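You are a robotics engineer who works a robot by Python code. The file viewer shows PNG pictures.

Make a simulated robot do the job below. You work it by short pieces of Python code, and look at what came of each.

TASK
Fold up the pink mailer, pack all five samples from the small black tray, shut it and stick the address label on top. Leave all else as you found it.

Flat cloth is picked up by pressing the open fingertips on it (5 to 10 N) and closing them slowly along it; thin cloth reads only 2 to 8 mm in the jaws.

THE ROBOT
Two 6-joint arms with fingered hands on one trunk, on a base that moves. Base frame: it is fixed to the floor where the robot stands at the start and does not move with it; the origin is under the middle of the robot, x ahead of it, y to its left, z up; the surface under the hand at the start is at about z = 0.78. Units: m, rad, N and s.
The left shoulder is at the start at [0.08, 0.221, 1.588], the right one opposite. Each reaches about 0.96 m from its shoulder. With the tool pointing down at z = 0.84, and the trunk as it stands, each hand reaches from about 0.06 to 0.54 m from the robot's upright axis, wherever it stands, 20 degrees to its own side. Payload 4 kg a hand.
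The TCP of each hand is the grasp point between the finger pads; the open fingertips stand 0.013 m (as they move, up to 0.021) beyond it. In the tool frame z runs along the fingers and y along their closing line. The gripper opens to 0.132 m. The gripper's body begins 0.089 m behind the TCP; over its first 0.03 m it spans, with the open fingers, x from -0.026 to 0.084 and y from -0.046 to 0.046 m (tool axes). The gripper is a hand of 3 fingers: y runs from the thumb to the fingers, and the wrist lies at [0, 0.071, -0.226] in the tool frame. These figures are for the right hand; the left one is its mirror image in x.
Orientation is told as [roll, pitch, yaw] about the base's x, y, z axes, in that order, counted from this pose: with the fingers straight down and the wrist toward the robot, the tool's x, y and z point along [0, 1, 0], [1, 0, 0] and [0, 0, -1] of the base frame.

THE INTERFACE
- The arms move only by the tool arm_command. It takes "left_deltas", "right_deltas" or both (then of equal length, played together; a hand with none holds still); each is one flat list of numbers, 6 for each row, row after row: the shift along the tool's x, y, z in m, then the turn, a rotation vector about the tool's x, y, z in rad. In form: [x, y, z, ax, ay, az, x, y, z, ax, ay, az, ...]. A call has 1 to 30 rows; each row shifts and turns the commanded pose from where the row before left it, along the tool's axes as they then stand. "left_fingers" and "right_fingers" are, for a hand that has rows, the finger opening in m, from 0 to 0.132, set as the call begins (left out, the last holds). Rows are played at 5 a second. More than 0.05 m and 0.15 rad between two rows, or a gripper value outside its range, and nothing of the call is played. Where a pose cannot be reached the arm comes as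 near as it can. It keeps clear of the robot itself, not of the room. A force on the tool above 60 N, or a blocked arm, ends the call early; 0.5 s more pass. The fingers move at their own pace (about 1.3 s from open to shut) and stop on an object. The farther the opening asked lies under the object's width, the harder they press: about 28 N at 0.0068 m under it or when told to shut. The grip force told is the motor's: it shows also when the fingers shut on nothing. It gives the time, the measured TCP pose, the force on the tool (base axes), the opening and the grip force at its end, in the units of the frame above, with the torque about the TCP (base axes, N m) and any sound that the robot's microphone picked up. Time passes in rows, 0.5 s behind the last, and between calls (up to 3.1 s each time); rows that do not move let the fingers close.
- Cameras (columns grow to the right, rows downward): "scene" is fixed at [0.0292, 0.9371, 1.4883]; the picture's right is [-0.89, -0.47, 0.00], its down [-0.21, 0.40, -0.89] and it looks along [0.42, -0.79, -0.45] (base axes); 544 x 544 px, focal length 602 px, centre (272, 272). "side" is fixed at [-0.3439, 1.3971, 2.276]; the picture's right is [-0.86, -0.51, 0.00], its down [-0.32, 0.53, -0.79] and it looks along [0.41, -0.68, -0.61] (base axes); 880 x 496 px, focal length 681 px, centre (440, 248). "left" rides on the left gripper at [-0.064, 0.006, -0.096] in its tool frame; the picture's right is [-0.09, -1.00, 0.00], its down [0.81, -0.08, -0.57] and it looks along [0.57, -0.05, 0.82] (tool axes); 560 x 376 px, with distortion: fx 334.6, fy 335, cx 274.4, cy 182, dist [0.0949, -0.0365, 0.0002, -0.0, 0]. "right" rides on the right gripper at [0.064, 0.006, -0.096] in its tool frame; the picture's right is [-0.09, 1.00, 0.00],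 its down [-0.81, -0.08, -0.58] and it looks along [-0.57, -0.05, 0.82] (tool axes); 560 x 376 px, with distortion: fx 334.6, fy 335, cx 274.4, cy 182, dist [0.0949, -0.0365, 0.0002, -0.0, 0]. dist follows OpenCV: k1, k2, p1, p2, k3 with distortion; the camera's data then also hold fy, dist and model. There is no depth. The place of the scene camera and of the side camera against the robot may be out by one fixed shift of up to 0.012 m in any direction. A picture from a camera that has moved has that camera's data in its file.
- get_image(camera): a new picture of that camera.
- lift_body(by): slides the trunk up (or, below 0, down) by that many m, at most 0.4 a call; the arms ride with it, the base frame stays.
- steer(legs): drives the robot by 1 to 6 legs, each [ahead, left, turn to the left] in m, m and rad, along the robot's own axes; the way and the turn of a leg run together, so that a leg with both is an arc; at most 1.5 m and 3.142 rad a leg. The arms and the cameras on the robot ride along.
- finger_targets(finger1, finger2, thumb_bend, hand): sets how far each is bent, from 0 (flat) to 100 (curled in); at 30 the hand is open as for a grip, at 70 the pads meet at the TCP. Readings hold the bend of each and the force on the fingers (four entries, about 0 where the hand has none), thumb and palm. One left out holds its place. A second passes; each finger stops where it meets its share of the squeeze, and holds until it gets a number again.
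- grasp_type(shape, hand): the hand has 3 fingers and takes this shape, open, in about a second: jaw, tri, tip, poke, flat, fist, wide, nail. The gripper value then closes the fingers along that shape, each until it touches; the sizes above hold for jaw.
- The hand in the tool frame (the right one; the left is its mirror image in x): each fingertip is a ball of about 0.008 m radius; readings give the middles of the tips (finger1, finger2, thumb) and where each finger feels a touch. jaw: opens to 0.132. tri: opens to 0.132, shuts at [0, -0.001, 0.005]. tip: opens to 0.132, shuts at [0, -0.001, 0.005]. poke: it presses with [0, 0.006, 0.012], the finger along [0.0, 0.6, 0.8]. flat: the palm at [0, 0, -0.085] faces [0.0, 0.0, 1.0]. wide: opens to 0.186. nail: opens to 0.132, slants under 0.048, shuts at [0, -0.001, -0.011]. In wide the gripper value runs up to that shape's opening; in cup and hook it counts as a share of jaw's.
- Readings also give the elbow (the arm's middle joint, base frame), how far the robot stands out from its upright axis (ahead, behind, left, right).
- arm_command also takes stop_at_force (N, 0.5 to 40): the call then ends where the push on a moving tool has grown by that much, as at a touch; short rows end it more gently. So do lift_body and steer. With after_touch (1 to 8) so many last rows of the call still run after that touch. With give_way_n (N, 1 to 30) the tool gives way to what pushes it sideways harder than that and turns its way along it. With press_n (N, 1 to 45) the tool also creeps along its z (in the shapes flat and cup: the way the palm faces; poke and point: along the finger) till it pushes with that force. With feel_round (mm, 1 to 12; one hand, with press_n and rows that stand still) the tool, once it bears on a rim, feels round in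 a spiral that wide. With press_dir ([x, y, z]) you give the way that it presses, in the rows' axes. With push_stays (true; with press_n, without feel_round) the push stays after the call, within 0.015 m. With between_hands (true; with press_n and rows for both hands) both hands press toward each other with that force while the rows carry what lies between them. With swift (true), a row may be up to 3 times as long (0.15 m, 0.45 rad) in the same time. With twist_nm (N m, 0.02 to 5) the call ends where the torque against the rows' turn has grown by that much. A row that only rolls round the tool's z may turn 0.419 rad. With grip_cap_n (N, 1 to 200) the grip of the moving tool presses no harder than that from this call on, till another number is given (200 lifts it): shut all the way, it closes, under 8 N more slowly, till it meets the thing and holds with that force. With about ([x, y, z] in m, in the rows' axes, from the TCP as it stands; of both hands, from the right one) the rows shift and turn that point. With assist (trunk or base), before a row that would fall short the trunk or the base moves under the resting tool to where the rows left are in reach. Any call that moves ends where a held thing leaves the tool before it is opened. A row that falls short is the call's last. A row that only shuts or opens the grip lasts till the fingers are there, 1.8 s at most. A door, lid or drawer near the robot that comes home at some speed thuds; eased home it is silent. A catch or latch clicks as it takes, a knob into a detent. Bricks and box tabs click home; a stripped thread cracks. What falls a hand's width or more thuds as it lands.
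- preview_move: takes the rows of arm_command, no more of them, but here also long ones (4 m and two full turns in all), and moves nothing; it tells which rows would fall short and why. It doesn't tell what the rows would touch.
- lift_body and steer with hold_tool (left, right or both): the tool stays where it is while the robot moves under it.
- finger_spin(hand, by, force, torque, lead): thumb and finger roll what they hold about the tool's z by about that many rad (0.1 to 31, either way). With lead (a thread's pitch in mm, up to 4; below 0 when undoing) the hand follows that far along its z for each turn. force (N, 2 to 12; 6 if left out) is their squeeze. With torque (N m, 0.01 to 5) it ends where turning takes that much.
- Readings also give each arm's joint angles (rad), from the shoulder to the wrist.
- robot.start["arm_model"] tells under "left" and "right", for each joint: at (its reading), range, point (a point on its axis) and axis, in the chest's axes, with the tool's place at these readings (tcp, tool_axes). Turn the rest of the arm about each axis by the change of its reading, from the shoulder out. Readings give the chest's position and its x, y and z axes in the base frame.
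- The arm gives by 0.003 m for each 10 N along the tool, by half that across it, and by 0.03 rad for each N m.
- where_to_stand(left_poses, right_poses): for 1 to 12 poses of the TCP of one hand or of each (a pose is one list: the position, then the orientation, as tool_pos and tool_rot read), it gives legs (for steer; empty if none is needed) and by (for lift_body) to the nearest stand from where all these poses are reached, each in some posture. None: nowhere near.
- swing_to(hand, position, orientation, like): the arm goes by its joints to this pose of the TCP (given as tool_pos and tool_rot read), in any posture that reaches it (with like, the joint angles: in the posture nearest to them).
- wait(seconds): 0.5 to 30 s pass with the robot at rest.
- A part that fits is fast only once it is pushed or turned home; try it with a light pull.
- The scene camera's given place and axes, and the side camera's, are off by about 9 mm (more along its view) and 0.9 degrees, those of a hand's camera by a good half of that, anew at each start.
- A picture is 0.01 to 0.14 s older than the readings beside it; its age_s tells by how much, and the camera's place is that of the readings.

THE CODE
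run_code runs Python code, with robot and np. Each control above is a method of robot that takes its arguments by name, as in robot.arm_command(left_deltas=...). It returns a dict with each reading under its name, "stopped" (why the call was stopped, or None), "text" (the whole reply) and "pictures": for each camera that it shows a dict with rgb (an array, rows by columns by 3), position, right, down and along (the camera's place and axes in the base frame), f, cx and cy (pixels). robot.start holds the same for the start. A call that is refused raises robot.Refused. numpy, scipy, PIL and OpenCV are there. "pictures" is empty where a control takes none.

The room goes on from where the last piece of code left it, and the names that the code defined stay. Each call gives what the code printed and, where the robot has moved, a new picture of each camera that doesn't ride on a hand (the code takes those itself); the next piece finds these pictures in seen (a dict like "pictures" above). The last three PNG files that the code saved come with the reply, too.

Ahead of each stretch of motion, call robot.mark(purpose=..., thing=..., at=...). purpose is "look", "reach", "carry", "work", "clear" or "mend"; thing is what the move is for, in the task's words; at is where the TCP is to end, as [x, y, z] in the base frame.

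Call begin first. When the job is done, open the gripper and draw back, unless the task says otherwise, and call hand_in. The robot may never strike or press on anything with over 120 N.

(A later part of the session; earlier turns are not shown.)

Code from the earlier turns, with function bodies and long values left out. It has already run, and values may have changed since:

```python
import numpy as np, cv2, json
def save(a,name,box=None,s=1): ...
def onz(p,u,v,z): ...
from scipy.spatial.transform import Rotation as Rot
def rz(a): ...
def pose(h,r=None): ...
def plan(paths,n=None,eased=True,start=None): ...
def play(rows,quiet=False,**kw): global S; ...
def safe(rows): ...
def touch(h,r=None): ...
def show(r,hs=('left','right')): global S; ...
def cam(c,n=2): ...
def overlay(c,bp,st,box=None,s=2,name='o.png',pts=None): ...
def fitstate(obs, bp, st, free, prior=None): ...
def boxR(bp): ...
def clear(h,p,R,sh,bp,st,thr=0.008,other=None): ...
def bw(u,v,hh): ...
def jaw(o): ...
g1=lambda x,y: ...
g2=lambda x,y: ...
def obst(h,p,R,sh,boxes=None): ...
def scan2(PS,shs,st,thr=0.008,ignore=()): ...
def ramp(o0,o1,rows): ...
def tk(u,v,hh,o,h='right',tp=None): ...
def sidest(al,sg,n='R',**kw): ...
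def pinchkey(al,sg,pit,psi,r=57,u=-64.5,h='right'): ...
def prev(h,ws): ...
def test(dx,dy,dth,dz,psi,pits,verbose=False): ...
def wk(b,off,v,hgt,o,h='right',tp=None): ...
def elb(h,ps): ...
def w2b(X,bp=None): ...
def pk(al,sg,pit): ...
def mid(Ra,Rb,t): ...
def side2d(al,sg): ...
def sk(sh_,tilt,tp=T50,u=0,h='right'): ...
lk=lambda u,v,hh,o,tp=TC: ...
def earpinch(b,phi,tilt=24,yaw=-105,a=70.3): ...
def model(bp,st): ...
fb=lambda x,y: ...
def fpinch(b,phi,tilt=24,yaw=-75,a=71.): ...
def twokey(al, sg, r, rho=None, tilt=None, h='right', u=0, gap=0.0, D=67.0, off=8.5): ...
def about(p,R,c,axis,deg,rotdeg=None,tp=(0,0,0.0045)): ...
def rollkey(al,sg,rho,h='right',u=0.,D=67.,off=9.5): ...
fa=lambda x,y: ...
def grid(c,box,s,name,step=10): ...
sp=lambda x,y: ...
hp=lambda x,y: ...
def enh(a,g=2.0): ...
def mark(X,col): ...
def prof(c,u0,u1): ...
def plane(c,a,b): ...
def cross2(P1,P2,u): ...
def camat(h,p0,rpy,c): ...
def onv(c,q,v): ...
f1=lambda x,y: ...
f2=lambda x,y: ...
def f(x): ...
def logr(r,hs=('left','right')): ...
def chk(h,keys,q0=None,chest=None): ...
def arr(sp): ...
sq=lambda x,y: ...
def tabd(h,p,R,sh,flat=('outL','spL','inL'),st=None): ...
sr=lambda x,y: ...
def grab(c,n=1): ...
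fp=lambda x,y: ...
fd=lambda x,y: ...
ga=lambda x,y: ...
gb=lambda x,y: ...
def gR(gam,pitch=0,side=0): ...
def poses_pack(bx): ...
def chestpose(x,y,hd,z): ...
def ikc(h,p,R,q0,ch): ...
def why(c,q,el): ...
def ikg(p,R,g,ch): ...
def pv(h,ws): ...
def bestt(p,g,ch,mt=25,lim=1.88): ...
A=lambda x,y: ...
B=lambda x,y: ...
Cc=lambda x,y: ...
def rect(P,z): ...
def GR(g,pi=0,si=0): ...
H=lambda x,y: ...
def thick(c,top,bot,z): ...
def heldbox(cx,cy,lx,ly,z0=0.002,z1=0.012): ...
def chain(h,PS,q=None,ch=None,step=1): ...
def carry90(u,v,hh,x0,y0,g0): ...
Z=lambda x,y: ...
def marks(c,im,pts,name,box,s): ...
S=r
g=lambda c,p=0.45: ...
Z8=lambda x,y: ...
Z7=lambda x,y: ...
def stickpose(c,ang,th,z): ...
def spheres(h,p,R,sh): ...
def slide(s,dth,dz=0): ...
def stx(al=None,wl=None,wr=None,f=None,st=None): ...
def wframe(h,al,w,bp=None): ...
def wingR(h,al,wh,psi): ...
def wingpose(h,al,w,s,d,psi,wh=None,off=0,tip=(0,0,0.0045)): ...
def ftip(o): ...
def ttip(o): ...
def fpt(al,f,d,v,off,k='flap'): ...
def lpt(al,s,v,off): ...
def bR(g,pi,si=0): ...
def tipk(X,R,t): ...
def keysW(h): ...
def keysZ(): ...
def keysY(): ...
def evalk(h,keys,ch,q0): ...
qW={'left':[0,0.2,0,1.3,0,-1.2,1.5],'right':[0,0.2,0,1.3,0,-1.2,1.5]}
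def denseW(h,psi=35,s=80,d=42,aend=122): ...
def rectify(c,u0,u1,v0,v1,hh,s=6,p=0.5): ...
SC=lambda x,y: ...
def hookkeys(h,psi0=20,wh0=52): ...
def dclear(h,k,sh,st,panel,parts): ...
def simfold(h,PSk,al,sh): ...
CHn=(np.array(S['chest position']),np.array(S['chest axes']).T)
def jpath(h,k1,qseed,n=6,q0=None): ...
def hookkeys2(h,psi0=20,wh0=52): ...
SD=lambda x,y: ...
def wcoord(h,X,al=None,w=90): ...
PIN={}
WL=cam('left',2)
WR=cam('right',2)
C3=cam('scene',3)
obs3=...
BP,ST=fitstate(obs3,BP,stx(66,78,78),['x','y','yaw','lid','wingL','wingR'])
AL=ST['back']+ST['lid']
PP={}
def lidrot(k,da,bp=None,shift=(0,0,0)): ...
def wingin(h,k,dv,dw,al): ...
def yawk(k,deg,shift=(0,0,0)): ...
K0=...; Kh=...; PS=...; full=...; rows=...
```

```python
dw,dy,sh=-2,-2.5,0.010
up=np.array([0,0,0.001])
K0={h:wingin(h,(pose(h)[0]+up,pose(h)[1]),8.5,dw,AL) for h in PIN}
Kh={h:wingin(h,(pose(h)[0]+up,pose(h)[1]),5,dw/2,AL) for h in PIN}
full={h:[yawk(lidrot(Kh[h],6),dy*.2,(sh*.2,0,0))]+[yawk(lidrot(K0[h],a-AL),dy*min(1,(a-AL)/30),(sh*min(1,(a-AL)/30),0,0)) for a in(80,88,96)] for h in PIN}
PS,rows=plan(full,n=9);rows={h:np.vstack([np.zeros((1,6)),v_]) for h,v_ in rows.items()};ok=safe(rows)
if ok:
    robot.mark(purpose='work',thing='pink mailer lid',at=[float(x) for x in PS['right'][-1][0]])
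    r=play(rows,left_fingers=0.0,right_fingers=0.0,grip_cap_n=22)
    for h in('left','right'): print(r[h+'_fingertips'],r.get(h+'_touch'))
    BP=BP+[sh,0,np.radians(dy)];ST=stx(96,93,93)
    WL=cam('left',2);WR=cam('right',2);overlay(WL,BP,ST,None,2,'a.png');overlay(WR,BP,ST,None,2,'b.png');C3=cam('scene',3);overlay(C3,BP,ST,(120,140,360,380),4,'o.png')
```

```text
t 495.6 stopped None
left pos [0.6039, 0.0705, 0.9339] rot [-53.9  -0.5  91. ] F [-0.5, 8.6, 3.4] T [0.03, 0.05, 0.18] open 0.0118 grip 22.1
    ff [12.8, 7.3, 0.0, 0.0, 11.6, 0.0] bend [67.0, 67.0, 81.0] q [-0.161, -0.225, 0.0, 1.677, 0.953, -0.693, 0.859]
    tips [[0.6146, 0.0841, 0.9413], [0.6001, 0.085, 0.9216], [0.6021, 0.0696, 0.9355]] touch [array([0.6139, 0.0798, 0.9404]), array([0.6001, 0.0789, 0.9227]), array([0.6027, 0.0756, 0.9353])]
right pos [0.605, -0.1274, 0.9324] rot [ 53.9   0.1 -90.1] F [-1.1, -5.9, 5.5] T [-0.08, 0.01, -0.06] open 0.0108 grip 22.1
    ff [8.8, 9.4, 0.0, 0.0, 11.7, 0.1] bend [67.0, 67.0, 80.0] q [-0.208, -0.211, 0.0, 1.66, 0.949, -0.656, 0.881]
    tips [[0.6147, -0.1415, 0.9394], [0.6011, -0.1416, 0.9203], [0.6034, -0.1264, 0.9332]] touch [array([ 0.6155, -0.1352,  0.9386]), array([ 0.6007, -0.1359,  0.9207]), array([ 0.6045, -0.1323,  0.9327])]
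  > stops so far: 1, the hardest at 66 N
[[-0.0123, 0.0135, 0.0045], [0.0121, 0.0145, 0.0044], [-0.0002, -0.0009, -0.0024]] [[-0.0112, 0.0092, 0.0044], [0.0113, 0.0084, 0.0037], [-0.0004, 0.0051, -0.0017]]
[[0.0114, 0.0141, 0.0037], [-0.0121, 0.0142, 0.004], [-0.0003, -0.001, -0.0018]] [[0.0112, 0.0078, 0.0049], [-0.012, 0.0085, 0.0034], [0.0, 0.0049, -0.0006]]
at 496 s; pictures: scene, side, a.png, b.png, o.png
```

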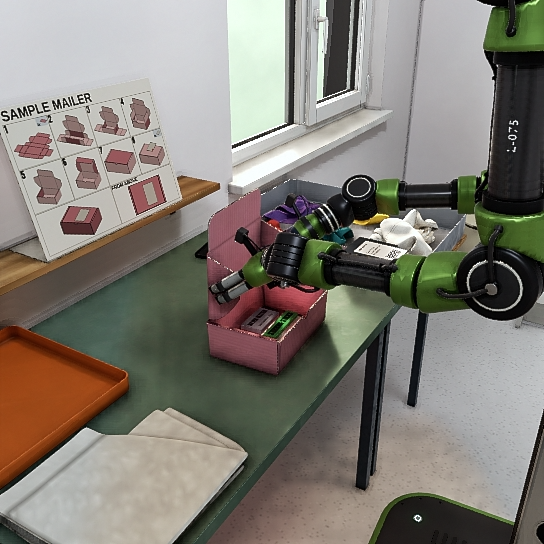

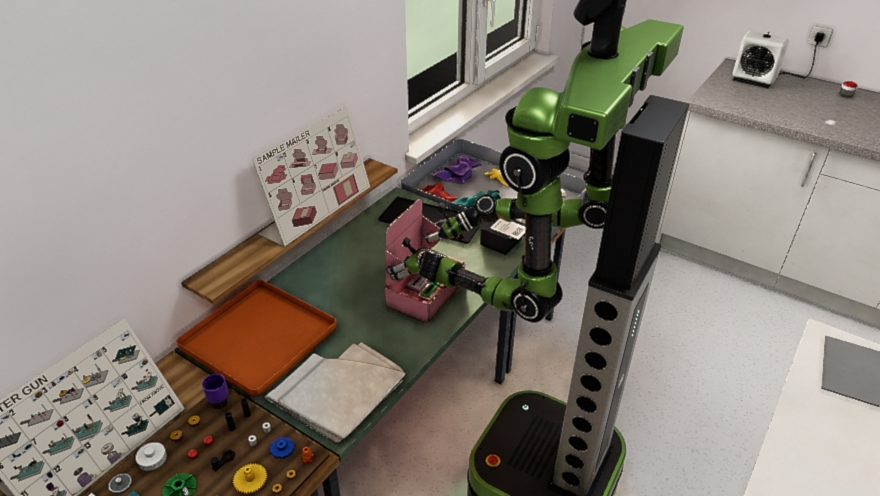

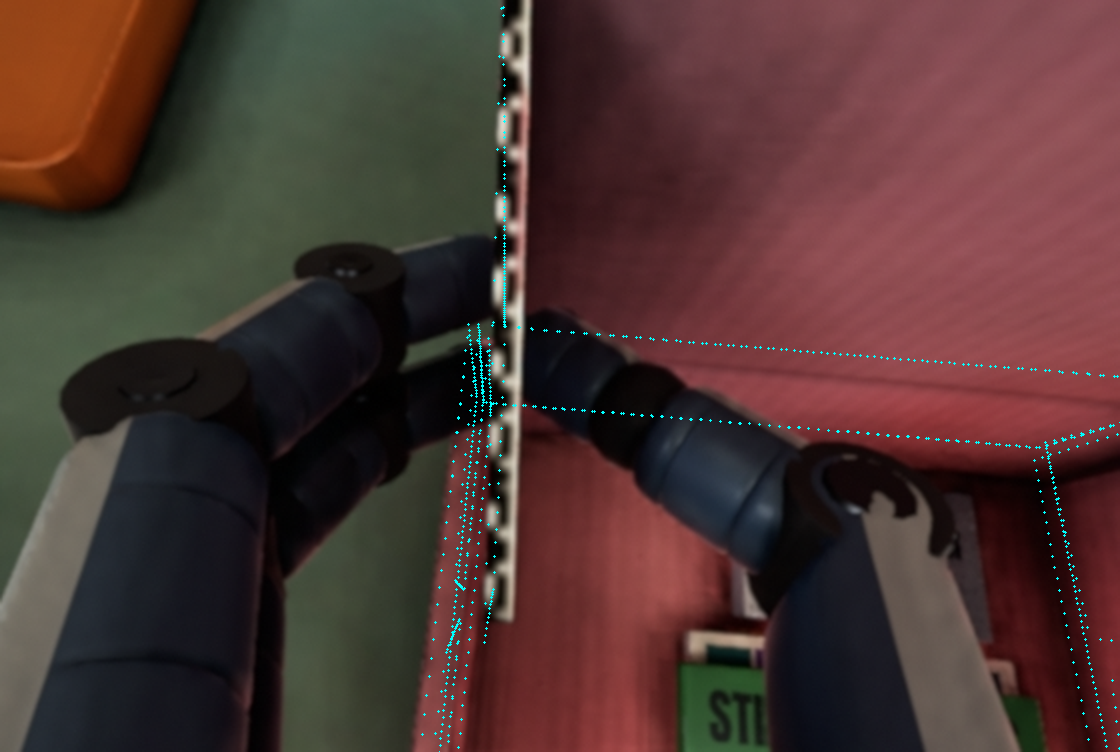

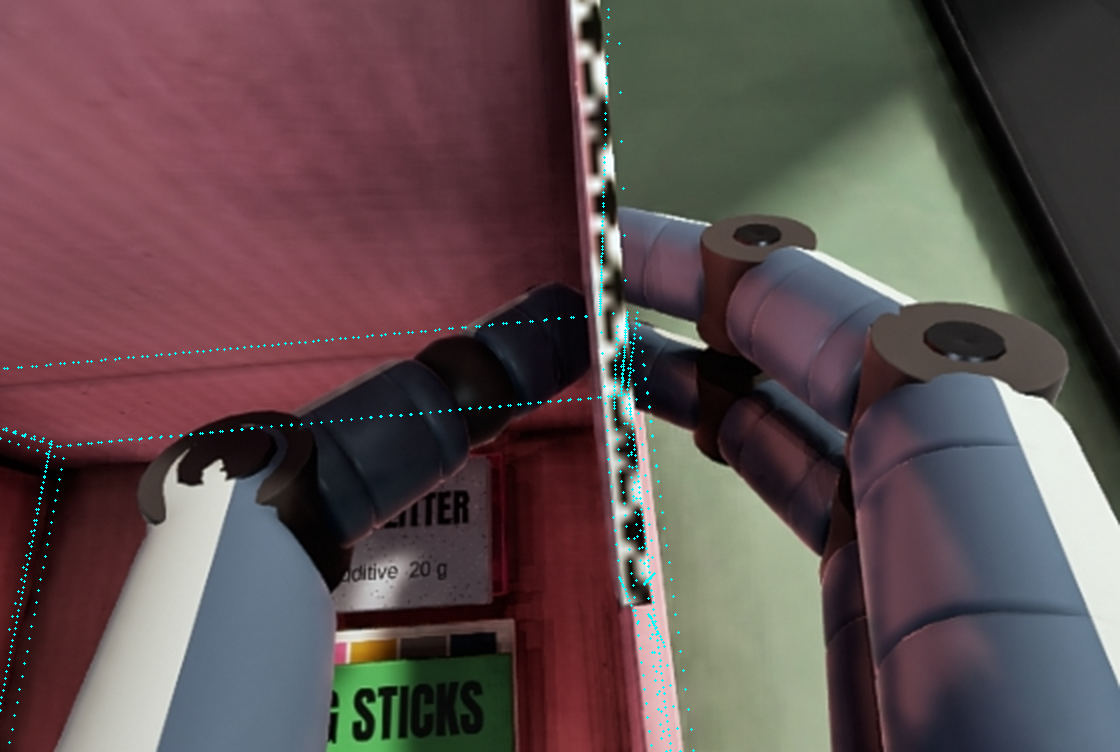

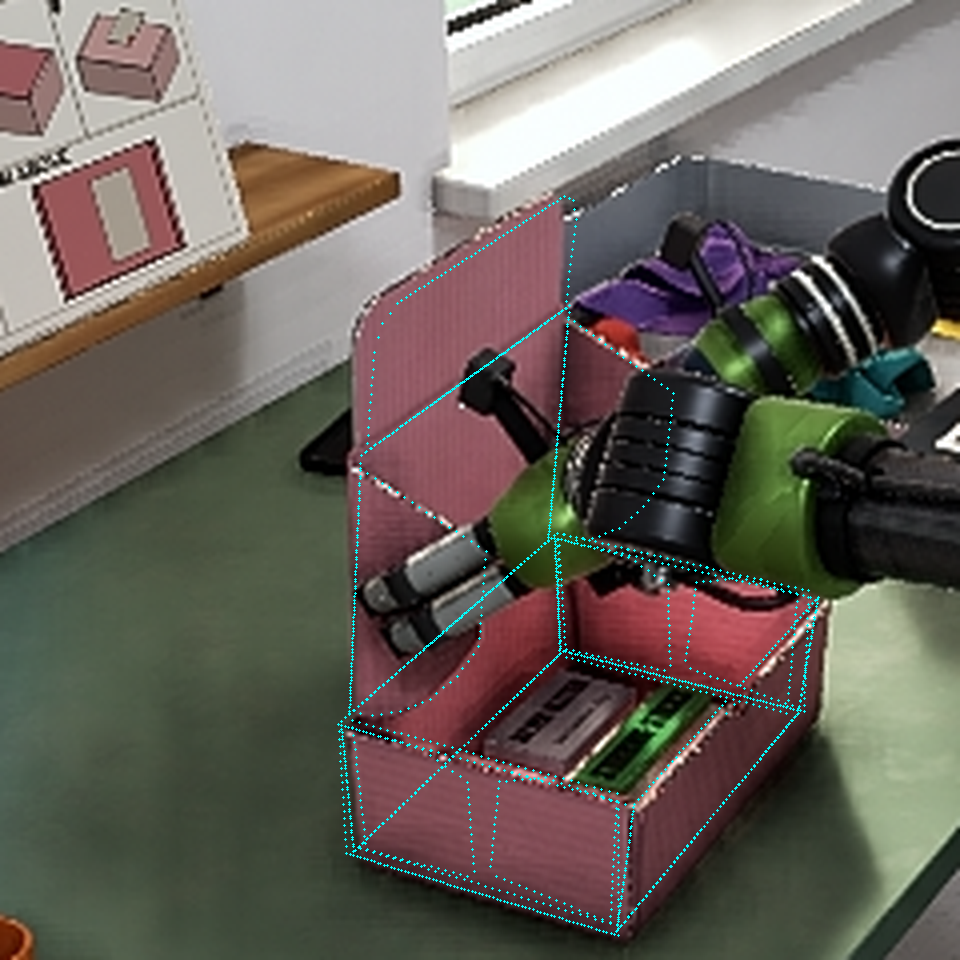

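```python
obs3=[(C3,('floor',79.5,120.5,-1.5),SD(358,861)),(C3,('floor',-79.5,120.5,-1.5),SD(628,940)),(C3,('outL',-79.5,199.5,-1.5),SD(630,812)),(C3,('outL',79.5,199.5,-1.5),SD(350,728)),(C3,('front',-155.7,-116),SD(832,602)),(C3,('lid',306.5,108),SD(354,457)),(C3,('flap',373,97),SD(362,308)),(C3,('flap',373,-97),SD(560,198)),
(WL,('wingL',275,177.4,1.5),H(513,621)),(WR,('wingR',275,-177.4,1.5),H(624,604))]
BP,ST=fitstate(obs3,BP,ST,['x','y','yaw','lid','wingL','wingR','flap']);AL=ST['back']+ST['lid'];print(AL)
for h in PIN:
    tc=touch(h,S);P=(tc[0]+tc[1])/4+tc[2]/2;p,R=pose(h);w0=ST['wingL' if h=='left' else 'wingR']
    PP[h]=R.T@(P-p);O,s_,d_,n_=wframe(h,AL,w0)
    print(h,np.round(wcoord(h,P,AL,w0),1),np.round(PP[h]*1000,1),'psi',np.degrees(np.arctan2(-R[:,2]@s_,-R[:,2]@d_)),'v',w2b(P))
for c,P in((WL,[(690,358),(1110,401)]),(WR,[(10,387),(400,352)])): print([w2b(onz(c,*H(*p),0.8605)) for p in P])
overlay(WL,BP,ST,None,2,'a.png');overlay(WR,BP,ST,None,2,'b.png');0
```

```text
bp [ 0.5515 -0.0307] 0.6 {'back': np.float64(87.9), 'lid': np.float64(4.0), 'wingL': np.float64(93.3), 'ebL': 90, 'flap': np.float64(-0.7), 'ebR': 90.0, 'front': np.float64(83.1), 'efL': 90, 'efR': 90.0, 'outR': 90, 'spR': 90, 'inR': 90, 'tip': 0.0, 'outL': 90, 'spL': 90, 'inL': 90, 'wingR': np.float64(93.7)} res [-0.1, 0.0, 0.5, 1.1, 0.1, -1.6, -0.1, -0.3, -0.1, -0.2, 0.4, -1.0, 0.3, 2.4, -0.8, -0.5, -0.0, -0.1, -0.0, 0.1]
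91.89107901718083
left [74.3 23.  -1. ] [-0.2  7.   1.2] psi 38.058513703947185 v [ 54.4 107.6 153.4]
right [72.1 24.1  2.7] [-0.2  6.5  1.8] psi 38.0134530097273 v [  53.7 -103.8  151.2]
[array([80.7, 52.4, 80.5]), array([ 78.2, -73.7,  80.5])]
[array([79.9, 69.6, 80.5]), array([ 80.3, -45.9,  80.5])]
at 496 s; pictures: a.png, b.png
```

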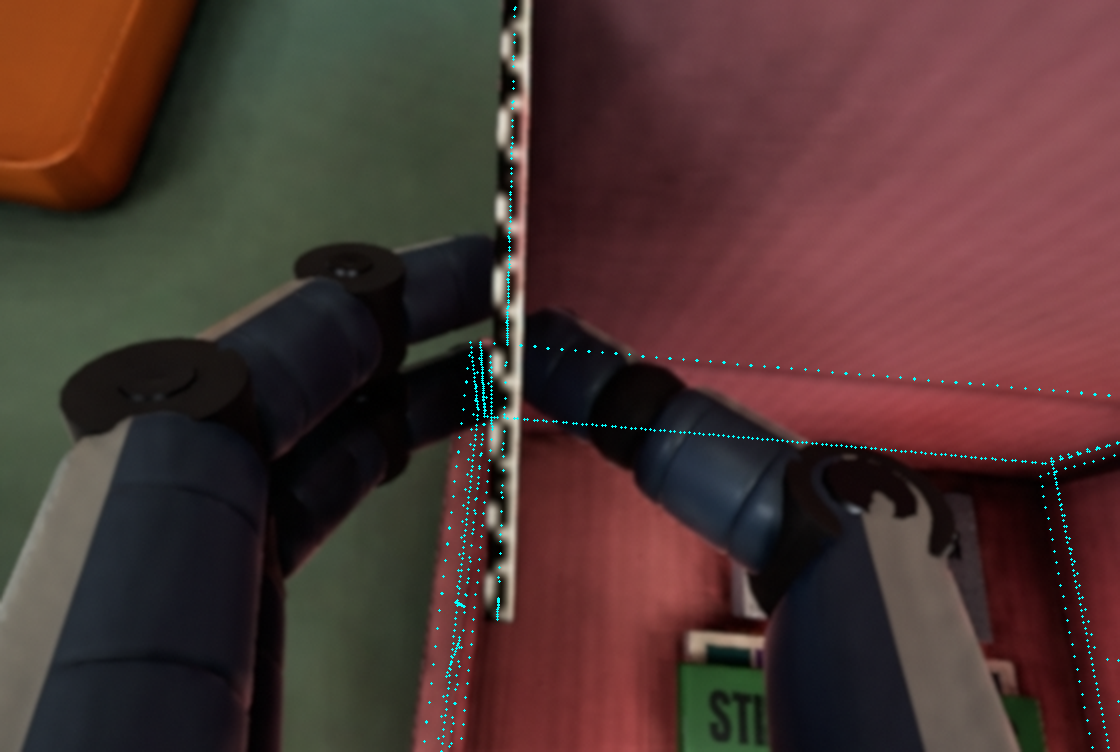

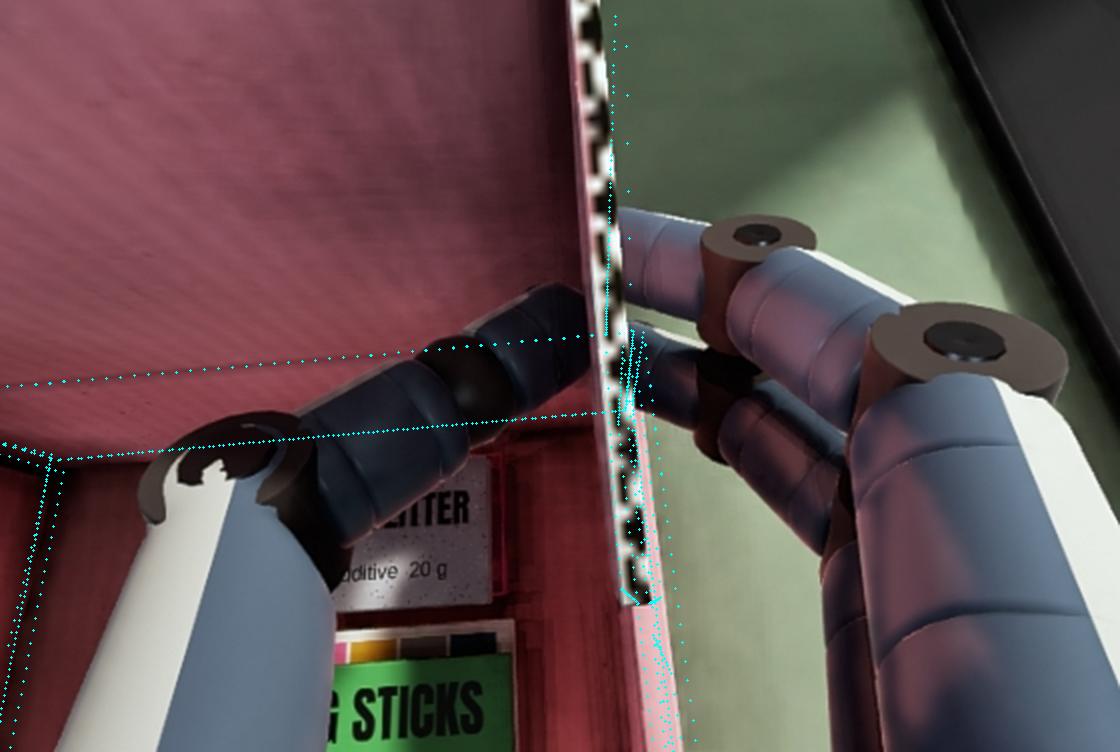

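```python
BP[1]+=0.0015
K0={h:wingin(h,(pose(h)[0]+[0,0,0.0005],pose(h)[1]),0.3,0,AL) for h in PIN}
full={h:[lidrot(K0[h],a-AL) for a in(100,108,116,122,127)] for h in PIN}
PS,rows=plan(full,n=12);ok=safe(rows);print(len(rows['left']))
for h in PIN:
    o=chain(h,PS);print(w2b(PS[h][-1][0]),np.round(PS[h][-1][1][:,2],2),[x for x in clear(h,*PS[h][-1],jaw(0.005),BP,stx(127,93,93),thr=0.02) if 'wing' not in x[1]])
```

```text
12
  ik worst row 11 0 q4 1.16 q6 -0.72 q7 -0.98 el 35 232 | maxstep 0.23 | end 0 q4 1.13 q6 -0.75 q7 -1.03 el 39 231
[ 15.4  98.9 125.6] [ 1.    0.02 -0.02] [('f1', 'lid', 13.3), ('f1tip', 'lid', 5.2), ('thtip', 'lid', 14.9), ('clamp', 'front', 9.7), ('palm', 'front', 19.5), ('clamp', 'efL', 15.3)]
  ik worst row 11 0 q4 1.13 q6 -0.73 q7 -1.01 el 42 -228 | maxstep 0.24 | end 0 q4 1.10 q6 -0.76 q7 -1.05 el 46 -227
[ 15.5 -98.4 123.8] [ 1.    0.   -0.02] [('f1', 'lid', 14.3), ('f1tip', 'lid', 6.3), ('thtip', 'lid', 15.9), ('clamp', 'front', 8.5), ('palm', 'front', 17.6), ('clamp', 'efR', 14.7), ('palm', 'efR', 19.3), ('palm', 'outR', 18.7)]
at 496 s; pictures: scene, side
```

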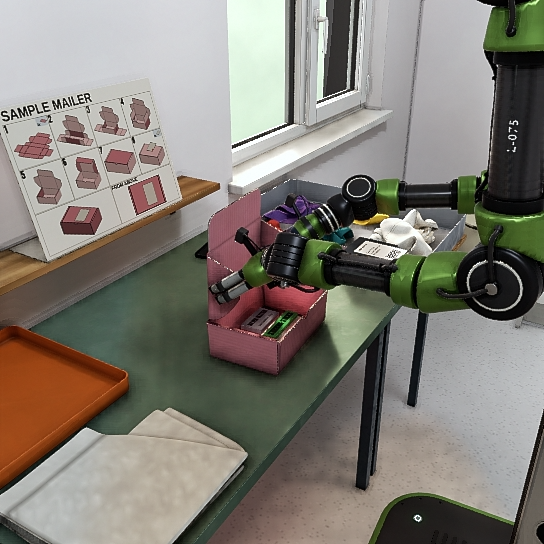

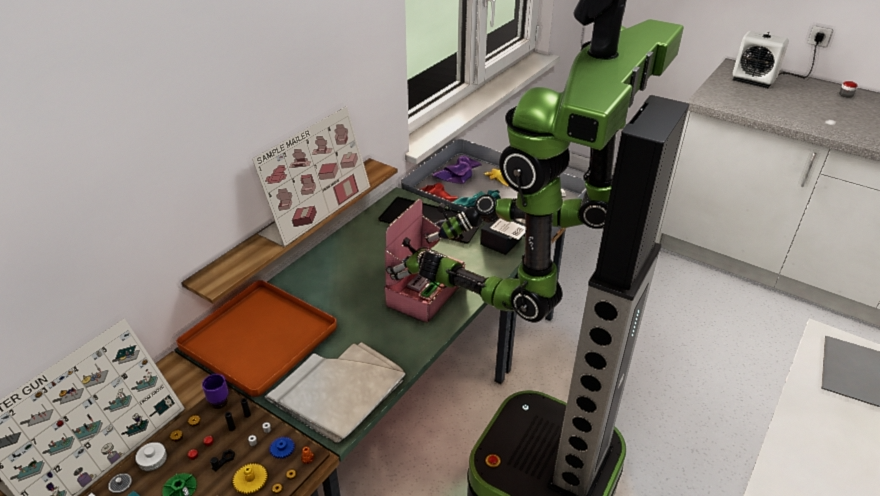

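```python
robot.mark(purpose='work',thing='pink mailer lid',at=[float(x) for x in PS['right'][-1][0]])
r=play(rows)
for h in('left','right'): print(r[h+'_fingertips'],r.get(h+'_touch'))
ST=stx(125,93,93)
WL=cam('left',2);WR=cam('right',2);overlay(WL,BP,ST,None,2,'a.png');overlay(WR,BP,ST,None,2,'b.png');C3=cam('scene',3);overlay(C3,BP,ST,(160,160,400,400),4,'o.png')
```

```text
t 498.8 stopped None
left pos [0.5647, 0.0694, 0.9039] rot [-88.8   0.1  91.2] F [0.2, 5.3, -2.6] T [-0.05, 0.01, 0.06] open 0.0108 grip 22.0
    ff [10.9, 6.9, 0.0, 0.0, 11.8, 0.1] bend [67.0, 67.0, 80.0] q [-0.227, -0.215, 0.0, 1.14, 2.45, -0.757, -1.019]
    tips [[0.5692, 0.083, 0.9161], [0.5685, 0.084, 0.8917], [0.5632, 0.0696, 0.9044]] touch [array([0.5691, 0.0788, 0.9159]), array([0.5685, 0.0782, 0.8931]), array([0.5625, 0.0757, 0.904 ])]
right pos [0.568, -0.1275, 0.9028] rot [ 89.    0.6 -90.2] F [-2.2, -6.2, 4.8] T [-0.03, 0.01, -0.14] open 0.0108 grip 21.4
    ff [9.8, 8.4, 0.0, 0.0, 12.2, 0.0] bend [67.0, 67.0, 80.0] q [-0.286, -0.188, 0.0, 1.105, 2.524, -0.75, -1.073]
    tips [[0.5719, -0.1417, 0.914], [0.5726, -0.141, 0.891], [0.5662, -0.1264, 0.9029]] touch [array([ 0.5724, -0.1363,  0.9141]), array([ 0.5729, -0.1364,  0.8914]), array([ 0.5659, -0.1327,  0.9028])]
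  > stops so far: 1, the hardest at 66 N
[[-0.0123, 0.0135, 0.0045], [0.0121, 0.0145, 0.0044], [-0.0005, 0.0002, -0.0015]] [[-0.0121, 0.0093, 0.0043], [0.0107, 0.0087, 0.0042], [-0.0001, 0.0063, -0.0021]]
[[0.0114, 0.0141, 0.0037], [-0.0116, 0.0136, 0.0049], [0.0001, -0.0011, -0.0018]] [[0.0115, 0.0087, 0.0042], [-0.0112, 0.009, 0.0051], [0.0, 0.0052, -0.0021]]
at 499 s; pictures: scene, side, a.png, b.png, o.png
```

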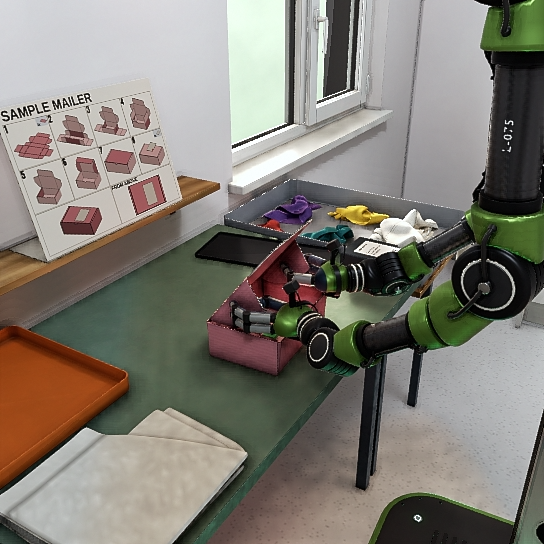

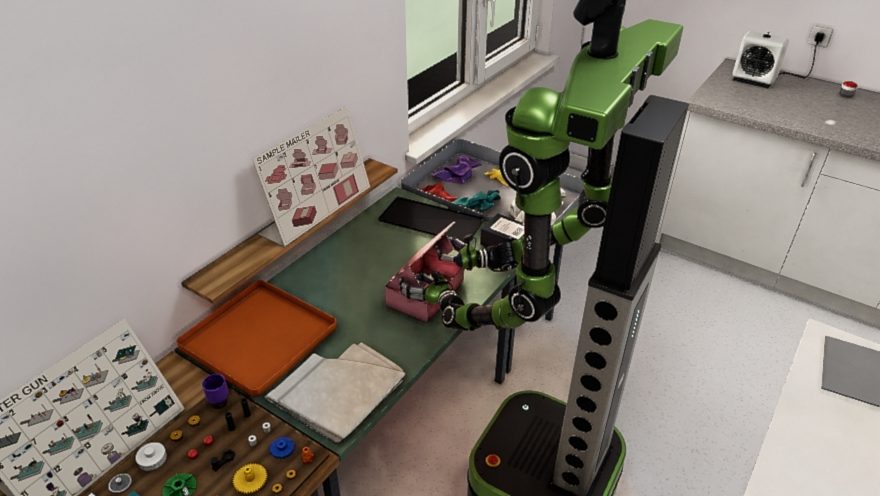

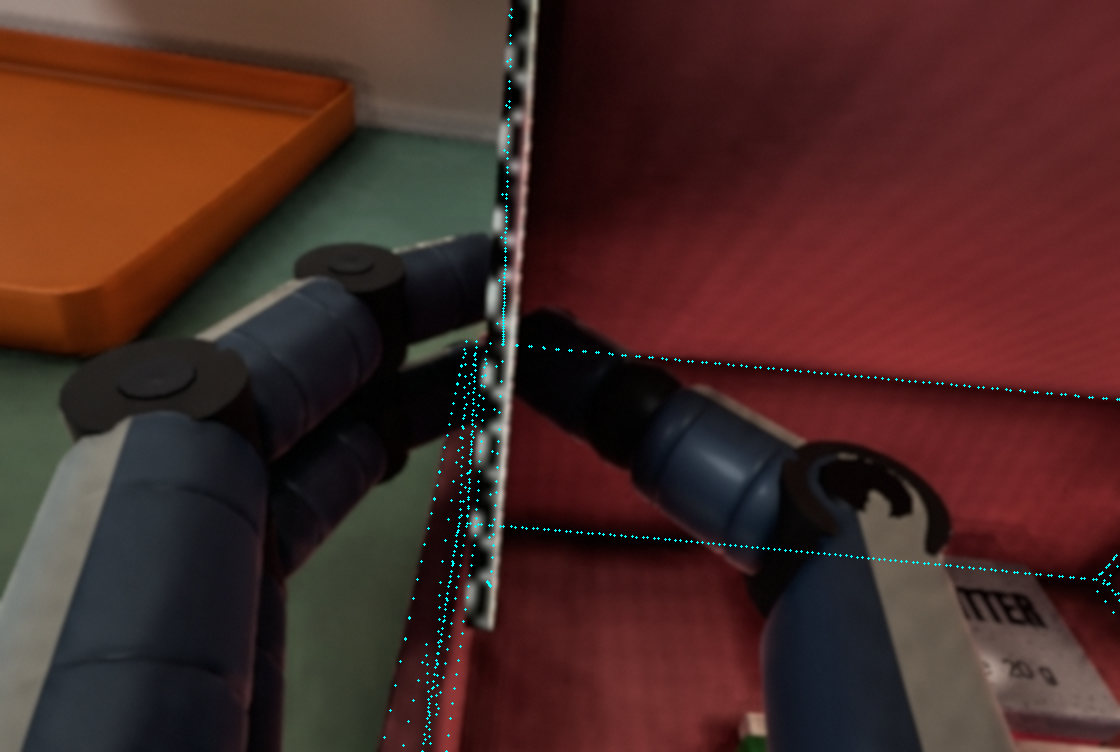

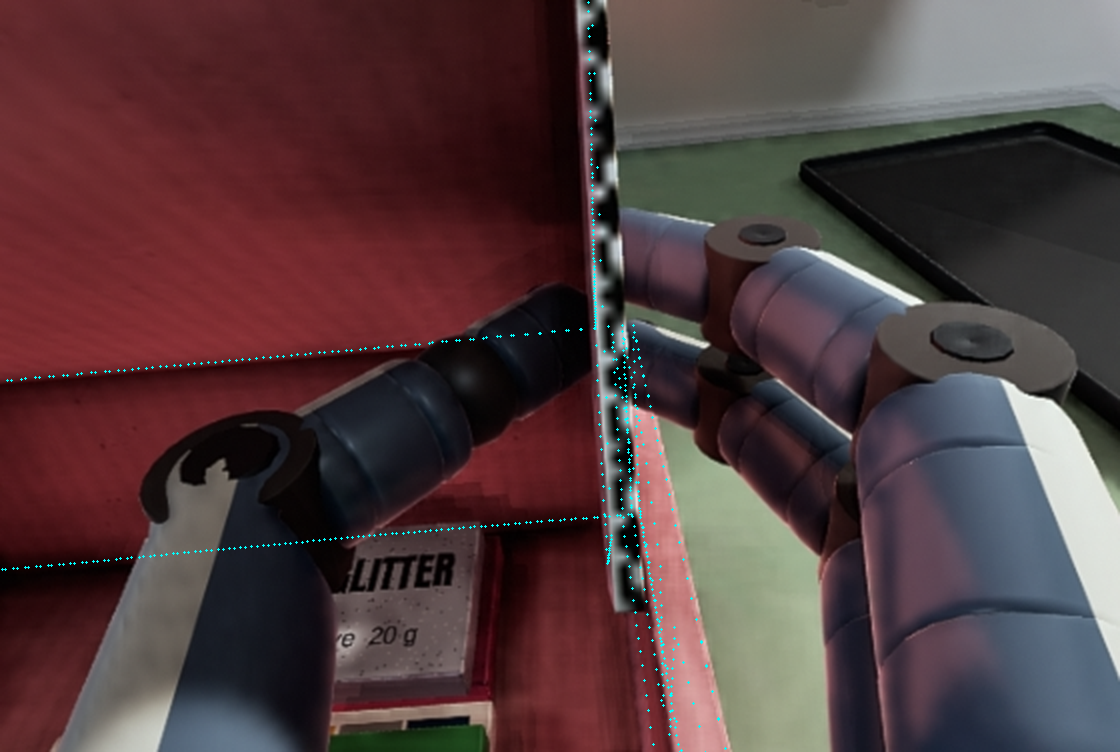

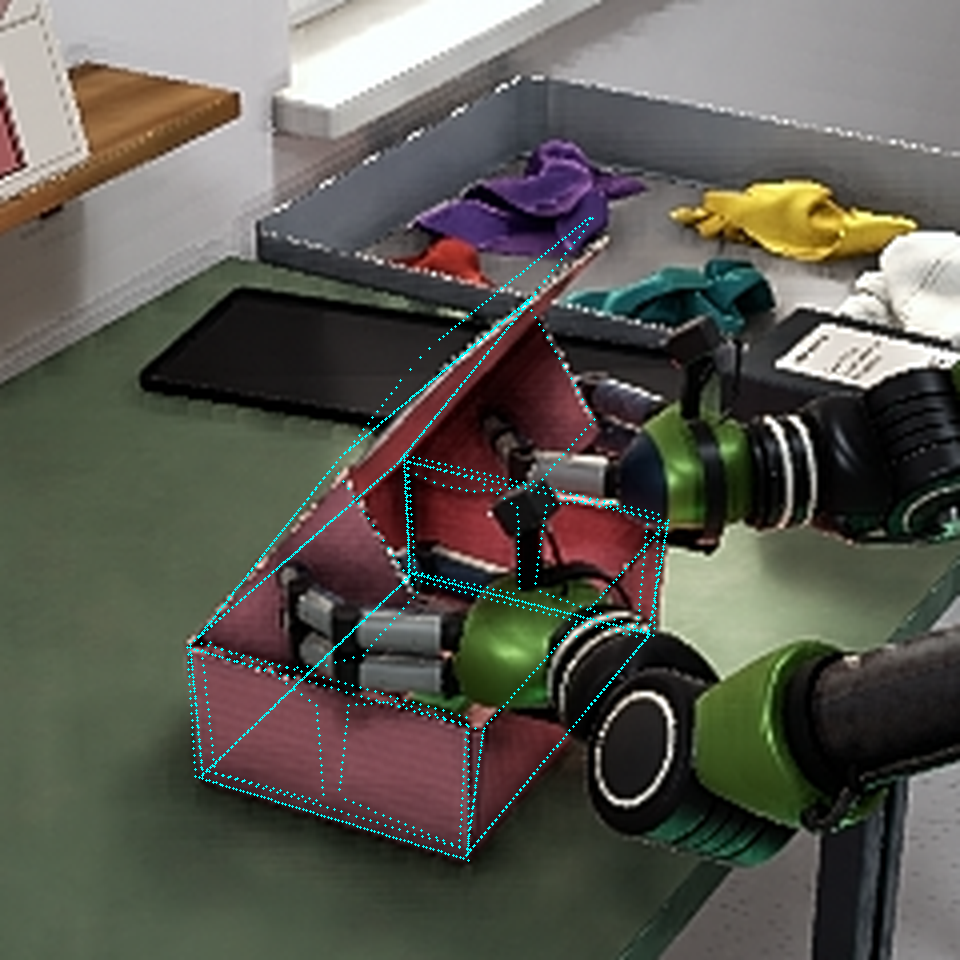

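```python
SE=lambda x,y:(160+x/4-.5,160+y/4-.5)
save(C3['rgb'],'a.png',(195,205,335,345),7)
obs3=[(C3,('floor',79.5,120.5,-1.5),SE(199,781)),(C3,('floor',-79.5,120.5,-1.5),SE(470,860)),(C3,('outL',-79.5,199.5,-1.5),SE(472,731)),(C3,('outL',79.5,199.5,-1.5),SE(190,648)),(C3,('lid',306.5,108),SE(352,472)),(C3,('wingR',275,-177.4,1.5),SE(596,430)),(C3,('flap',373,-97),SE(607,238)),
(WL,('wingL',275,177.4,1.5),H(492,629)),(WR,('wingR',275,-177.4,1.5),H(616,610))]
BP1,ST=fitstate(obs3,BP,ST,['x','y','lid','wingL','wingR','flap']);AL=ST['back']+ST['lid'];print(AL)
BP=np.r_[BP1[0],(BP1[1]+BP[1])/2,BP[2]]
pL,RL=pose('left');shL={'th':[(0.0,-0.002),(-0.013,-0.017),(-0.034,-0.044),(-0.037,-0.092)],'f':[(0.014,0.0045),(0.027,-0.014),(0.038,-0.044),(0.03,-0.092)]}
for f in(90,100,105,110,115,120,125): print(f,[x for x in clear('left',pL,RL,shL,BP,stx(f=f),thr=0.03) if x[1]=='flap'])
overlay(C3,BP,ST,(160,160,400,400),4,'o.png');0
```

```text
bp [ 0.5508 -0.0249] 0.6 {'back': np.float64(87.9), 'lid': np.float64(39.6), 'wingL': np.float64(96.1), 'ebL': 90, 'flap': np.float64(0.6), 'ebR': 90.0, 'front': np.float64(83.1), 'efL': 90, 'efR': 90.0, 'outR': 90, 'spR': 90, 'inR': 90, 'tip': 0.0, 'outL': 90, 'spL': 90, 'inL': 90, 'wingR': np.float64(88.5)} res [-1.5, 1.6, -1.0, 2.8, -1.5, 0.2, -1.4, 1.2, -0.7, 0.2, 1.3, 0.5, 0.1, -0.1, 0.3, 4.5, -0.3, -4.1]
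127.45000810610524
90 [('th', 'flap', 17.6), ('f1', 'flap', 25.0), ('palm', 'flap', 10.0), ('cam', 'flap', 25.7)]
100 [('th', 'flap', 8.7), ('f1', 'flap', 22.2), ('palm', 'flap', 11.2)]
105 [('th', 'flap', 4.5), ('f1', 'flap', 21.4), ('palm', 'flap', 13.9)]
110 [('th', 'flap', 1.3), ('f1', 'flap', 20.9), ('palm', 'flap', 17.7)]
115 [('th', 'flap', -1.8), ('f1', 'flap', 20.9), ('palm', 'flap', 22.4)]
120 [('th', 'flap', -4.6), ('f1', 'flap', 20.6), ('palm', 'flap', 27.7)]
125 [('th', 'flap', -5.0), ('f1', 'flap', 19.5)]
at 499 s; pictures: a.png, o.png
```

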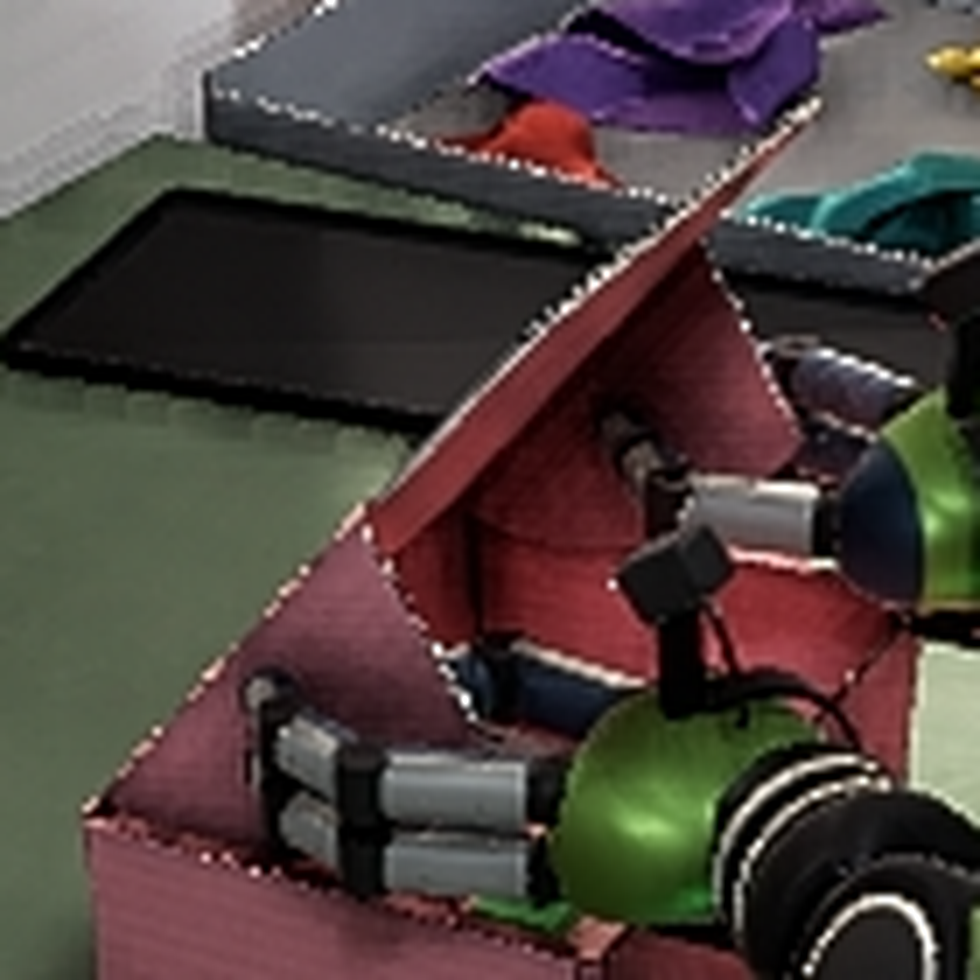

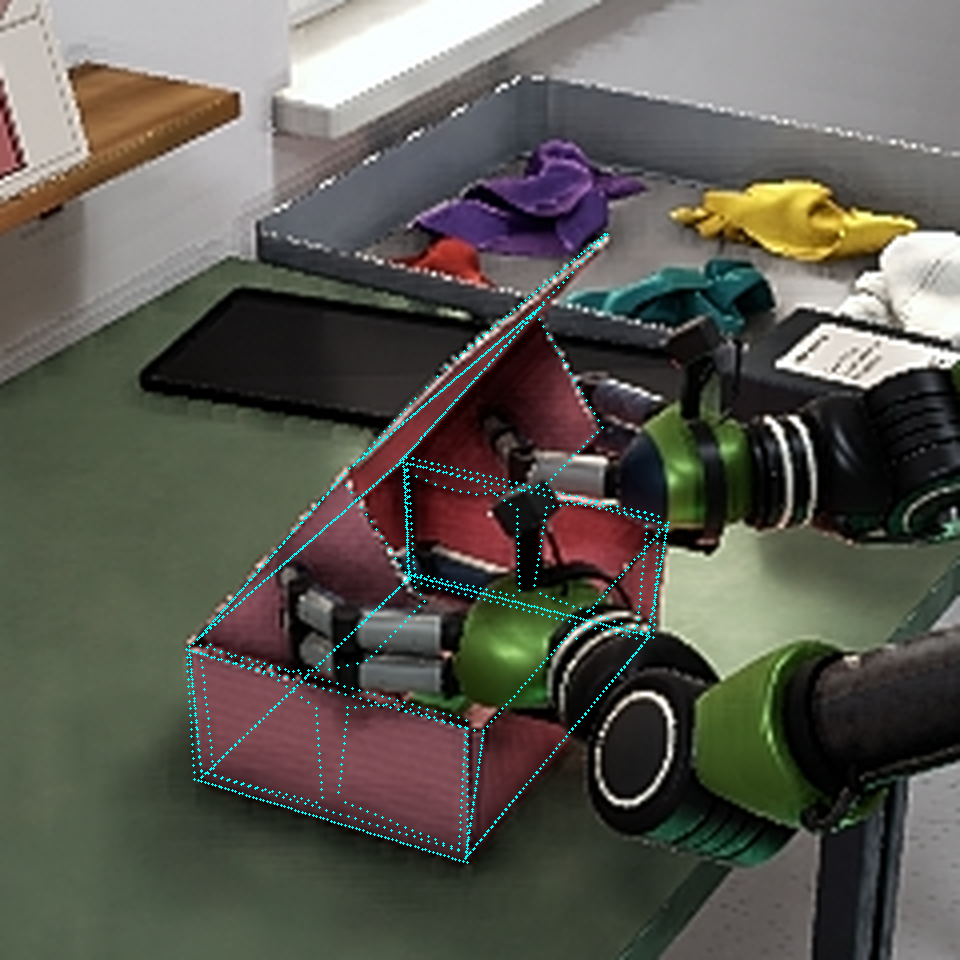

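```python
BP[1]=-0.029;ST=stx(AL,91,91,1)
F2=(-0.012,0.0025,0.004)
pR,RR=pose('right');VR=30
def flapk(f,d,off,pi,v=VR,al=None,si=10): return tipk(fpt(AL if al is None else al,f,d,v,off),bR(-90,pi,si),F2)
w1=(pR-0.045*RR[:,2]+[0,-0.003,0],RR);w2=(pR-0.082*RR[:,2]+[0,-0.003,0.012],mid(RR,bR(-90,70,4),.3))
w3=(bw(-102,-88,195),bR(-90,66,6));w4=(bw(-98,-35,268),bR(-90,45,9));w5=(bw(-58,20,291),bR(-90,32,10))
kpre=flapk(1,56,22,29)
PS,rows=plan({'right':[w1,w2,w3,w4,w5,kpre]},n=16);rows1={'right':np.vstack([np.zeros((2,6)),rows['right']])};print(len(rows1['right']),safe(rows1));o=chain('right',PS)
w=scan2(PS,{'right':jaw(0.03),'left':shL},ST,thr=0.015)
qe=ikc('right',*kpre,qW['right'],CHn)[1]
bend=[flapk(f,d,9.5,pi) for f,d,pi in((2,56,29),(20,56,30),(40,56,33),(60,56,38),(80,56,45),(95,56,52),(107,56,58))]
PS2,rows2=plan({'right':bend},n=14,start={'right':kpre});o=chain('right',PS2,q=list(qe));print(len(rows2['right']))
w=scan2(PS2,{'right':jaw(0.0),'left':shL},ST,thr=0.015,ignore=('flap',))
for k,f in zip(bend,(2,20,40,60,80,95,107)): print(f,sorted([x for x in clear('right',*k,jaw(0),BP,stx(f=f),thr=0.008)],key=lambda t:t[2])[:4])
```

```text
18 True
  ik worst row 4 15 q4 1.43 q6 -0.59 q7 -0.93 el -41 -265 | maxstep 0.41 | end 0 q4 2.04 q6 -1.18 q7 1.78 el 75 -219
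  near: {('r', 'f1tip', 'lid'): (8.5, 0), ('r', 'thtip', 'lid'): (14.5, 0), ('r', 'clamp', 'front'): (7.5, 0), ('r', 'f2', 'wingR'): (8.0, 0), ('r', 'f1', 'wingR'): (8.1, 0), ('r', 'f2tip', 'wingR'): (0.8, 0), ('r', 'f1tip', 'wingR'): (0.9, 0), ('r', 'clamp', 'efR'): (14.0, 0), ('r', 'thtip', 'wingR'): (12.4, 3), ('r', 'f2tip', 'flap'): (9.9, 14), ('r', 'f2', 'flap'): (11.3, 15)}
  ik worst row 14 0 q4 1.75 q6 -0.35 q7 0.98 el 5 -273 | maxstep 0.11 | end 0 q4 1.75 q6 -0.35 q7 0.98 el 5 -273
14
  near: {('r', 'th', 'other'): (17.7, 14)}
2 [('f2tip', 'flap', 0.7), ('f2', 'flap', 1.1)]
20 [('f2tip', 'flap', 1.0), ('f2', 'flap', 3.6)]
40 [('f2tip', 'flap', 1.2), ('f2', 'flap', 5.7)]
60 [('f2tip', 'flap', 1.3), ('f2', 'flap', 7.2)]
80 [('f2tip', 'flap', 1.4), ('thtip', 'flap', 8.0)]
95 [('f2tip', 'flap', 1.5), ('f1tip', 'flap', 5.5), ('thtip', 'flap', 6.5)]
107 [('f2tip', 'flap', 1.5), ('f1tip', 'flap', 3.0), ('thtip', 'flap', 5.3)]
at 499 s; pictures: scene, side
```

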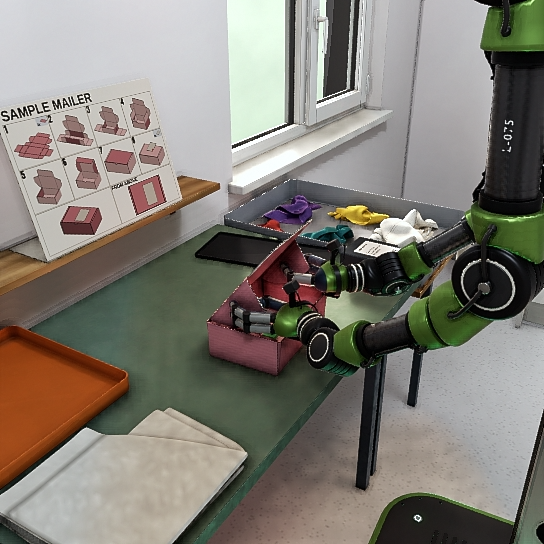

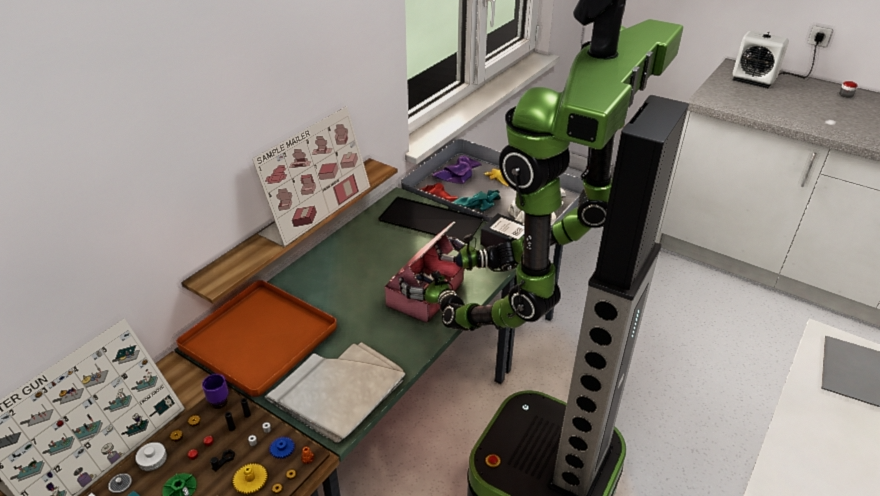

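```python
w5=(bw(-58,20,294),bR(-90,32,12));kpre=flapk(1,56,22,29,si=12)
PS,rows=plan({'right':[w1,w2,w3,w4,w5,kpre]},n=19);rows1={'right':np.vstack([np.zeros((2,6)),rows['right']])}
if safe(rows1):
    robot.mark(purpose='reach',thing='pink mailer tuck flap',at=[float(x) for x in kpre[0]])
    r=play(rows1,right_fingers=0.036);show(r,('left',))
    print(np.round((pose('right')[0]-kpre[0])*1000,1))
    WL=cam('left',2);WR=cam('right',2);overlay(WL,BP,ST,None,2,'a.png');overlay(WR,BP,ST,None,2,'b.png');C3=cam('scene',3);overlay(C3,BP,ST,(160,160,400,400),4,'o.png')
```

```text
t 504.5 stopped None
right pos [0.5285, 0.0023, 1.0457] rot [ 29.9  10.5 -83.1] F [-0.1, -0.9, -0.3] T [-0.01, -0.01, -0.02] open 0.0356 grip 0.0
    ff [0.1, 0.0, 0.0, 0.0, 0.0, 0.0] bend [59.0, 59.0, 59.0] q [-0.459, -0.117, 0.0, 2.04, 0.682, -1.171, 1.744]
    tips [[0.545, -0.022, 1.041], [0.5228, -0.0223, 1.0305], [0.5278, 0.029, 1.0476]] touch None
  > stops so far: 1, the hardest at 66 N
t 504.5 stopped None
left pos [0.5649, 0.0666, 0.9047] rot [-88.7   0.3  91.2] F [-0.1, -0.8, 2.3] T [-0.02, 0.07, 0.09] open 0.0095 grip 22.1
    ff [11.0, 5.6, 0.0, 0.0, 16.6, 0.1] bend [68.0, 67.0, 81.0] q [-0.232, -0.213, 0.0, 1.14, 2.456, -0.756, -1.025]
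    tips [[0.5687, 0.0809, 0.9169], [0.5687, 0.0808, 0.8928], [0.5627, 0.0657, 0.9045]] touch [array([0.5691, 0.0741, 0.916 ]), array([0.5687, 0.0743, 0.8925]), array([0.5637, 0.0715, 0.9045])]
  > stops so far: 1, the hardest at 66 N
[-1.1 -0.1 -1. ]
at 504 s; pictures: scene, side, a.png, b.png, o.png
```

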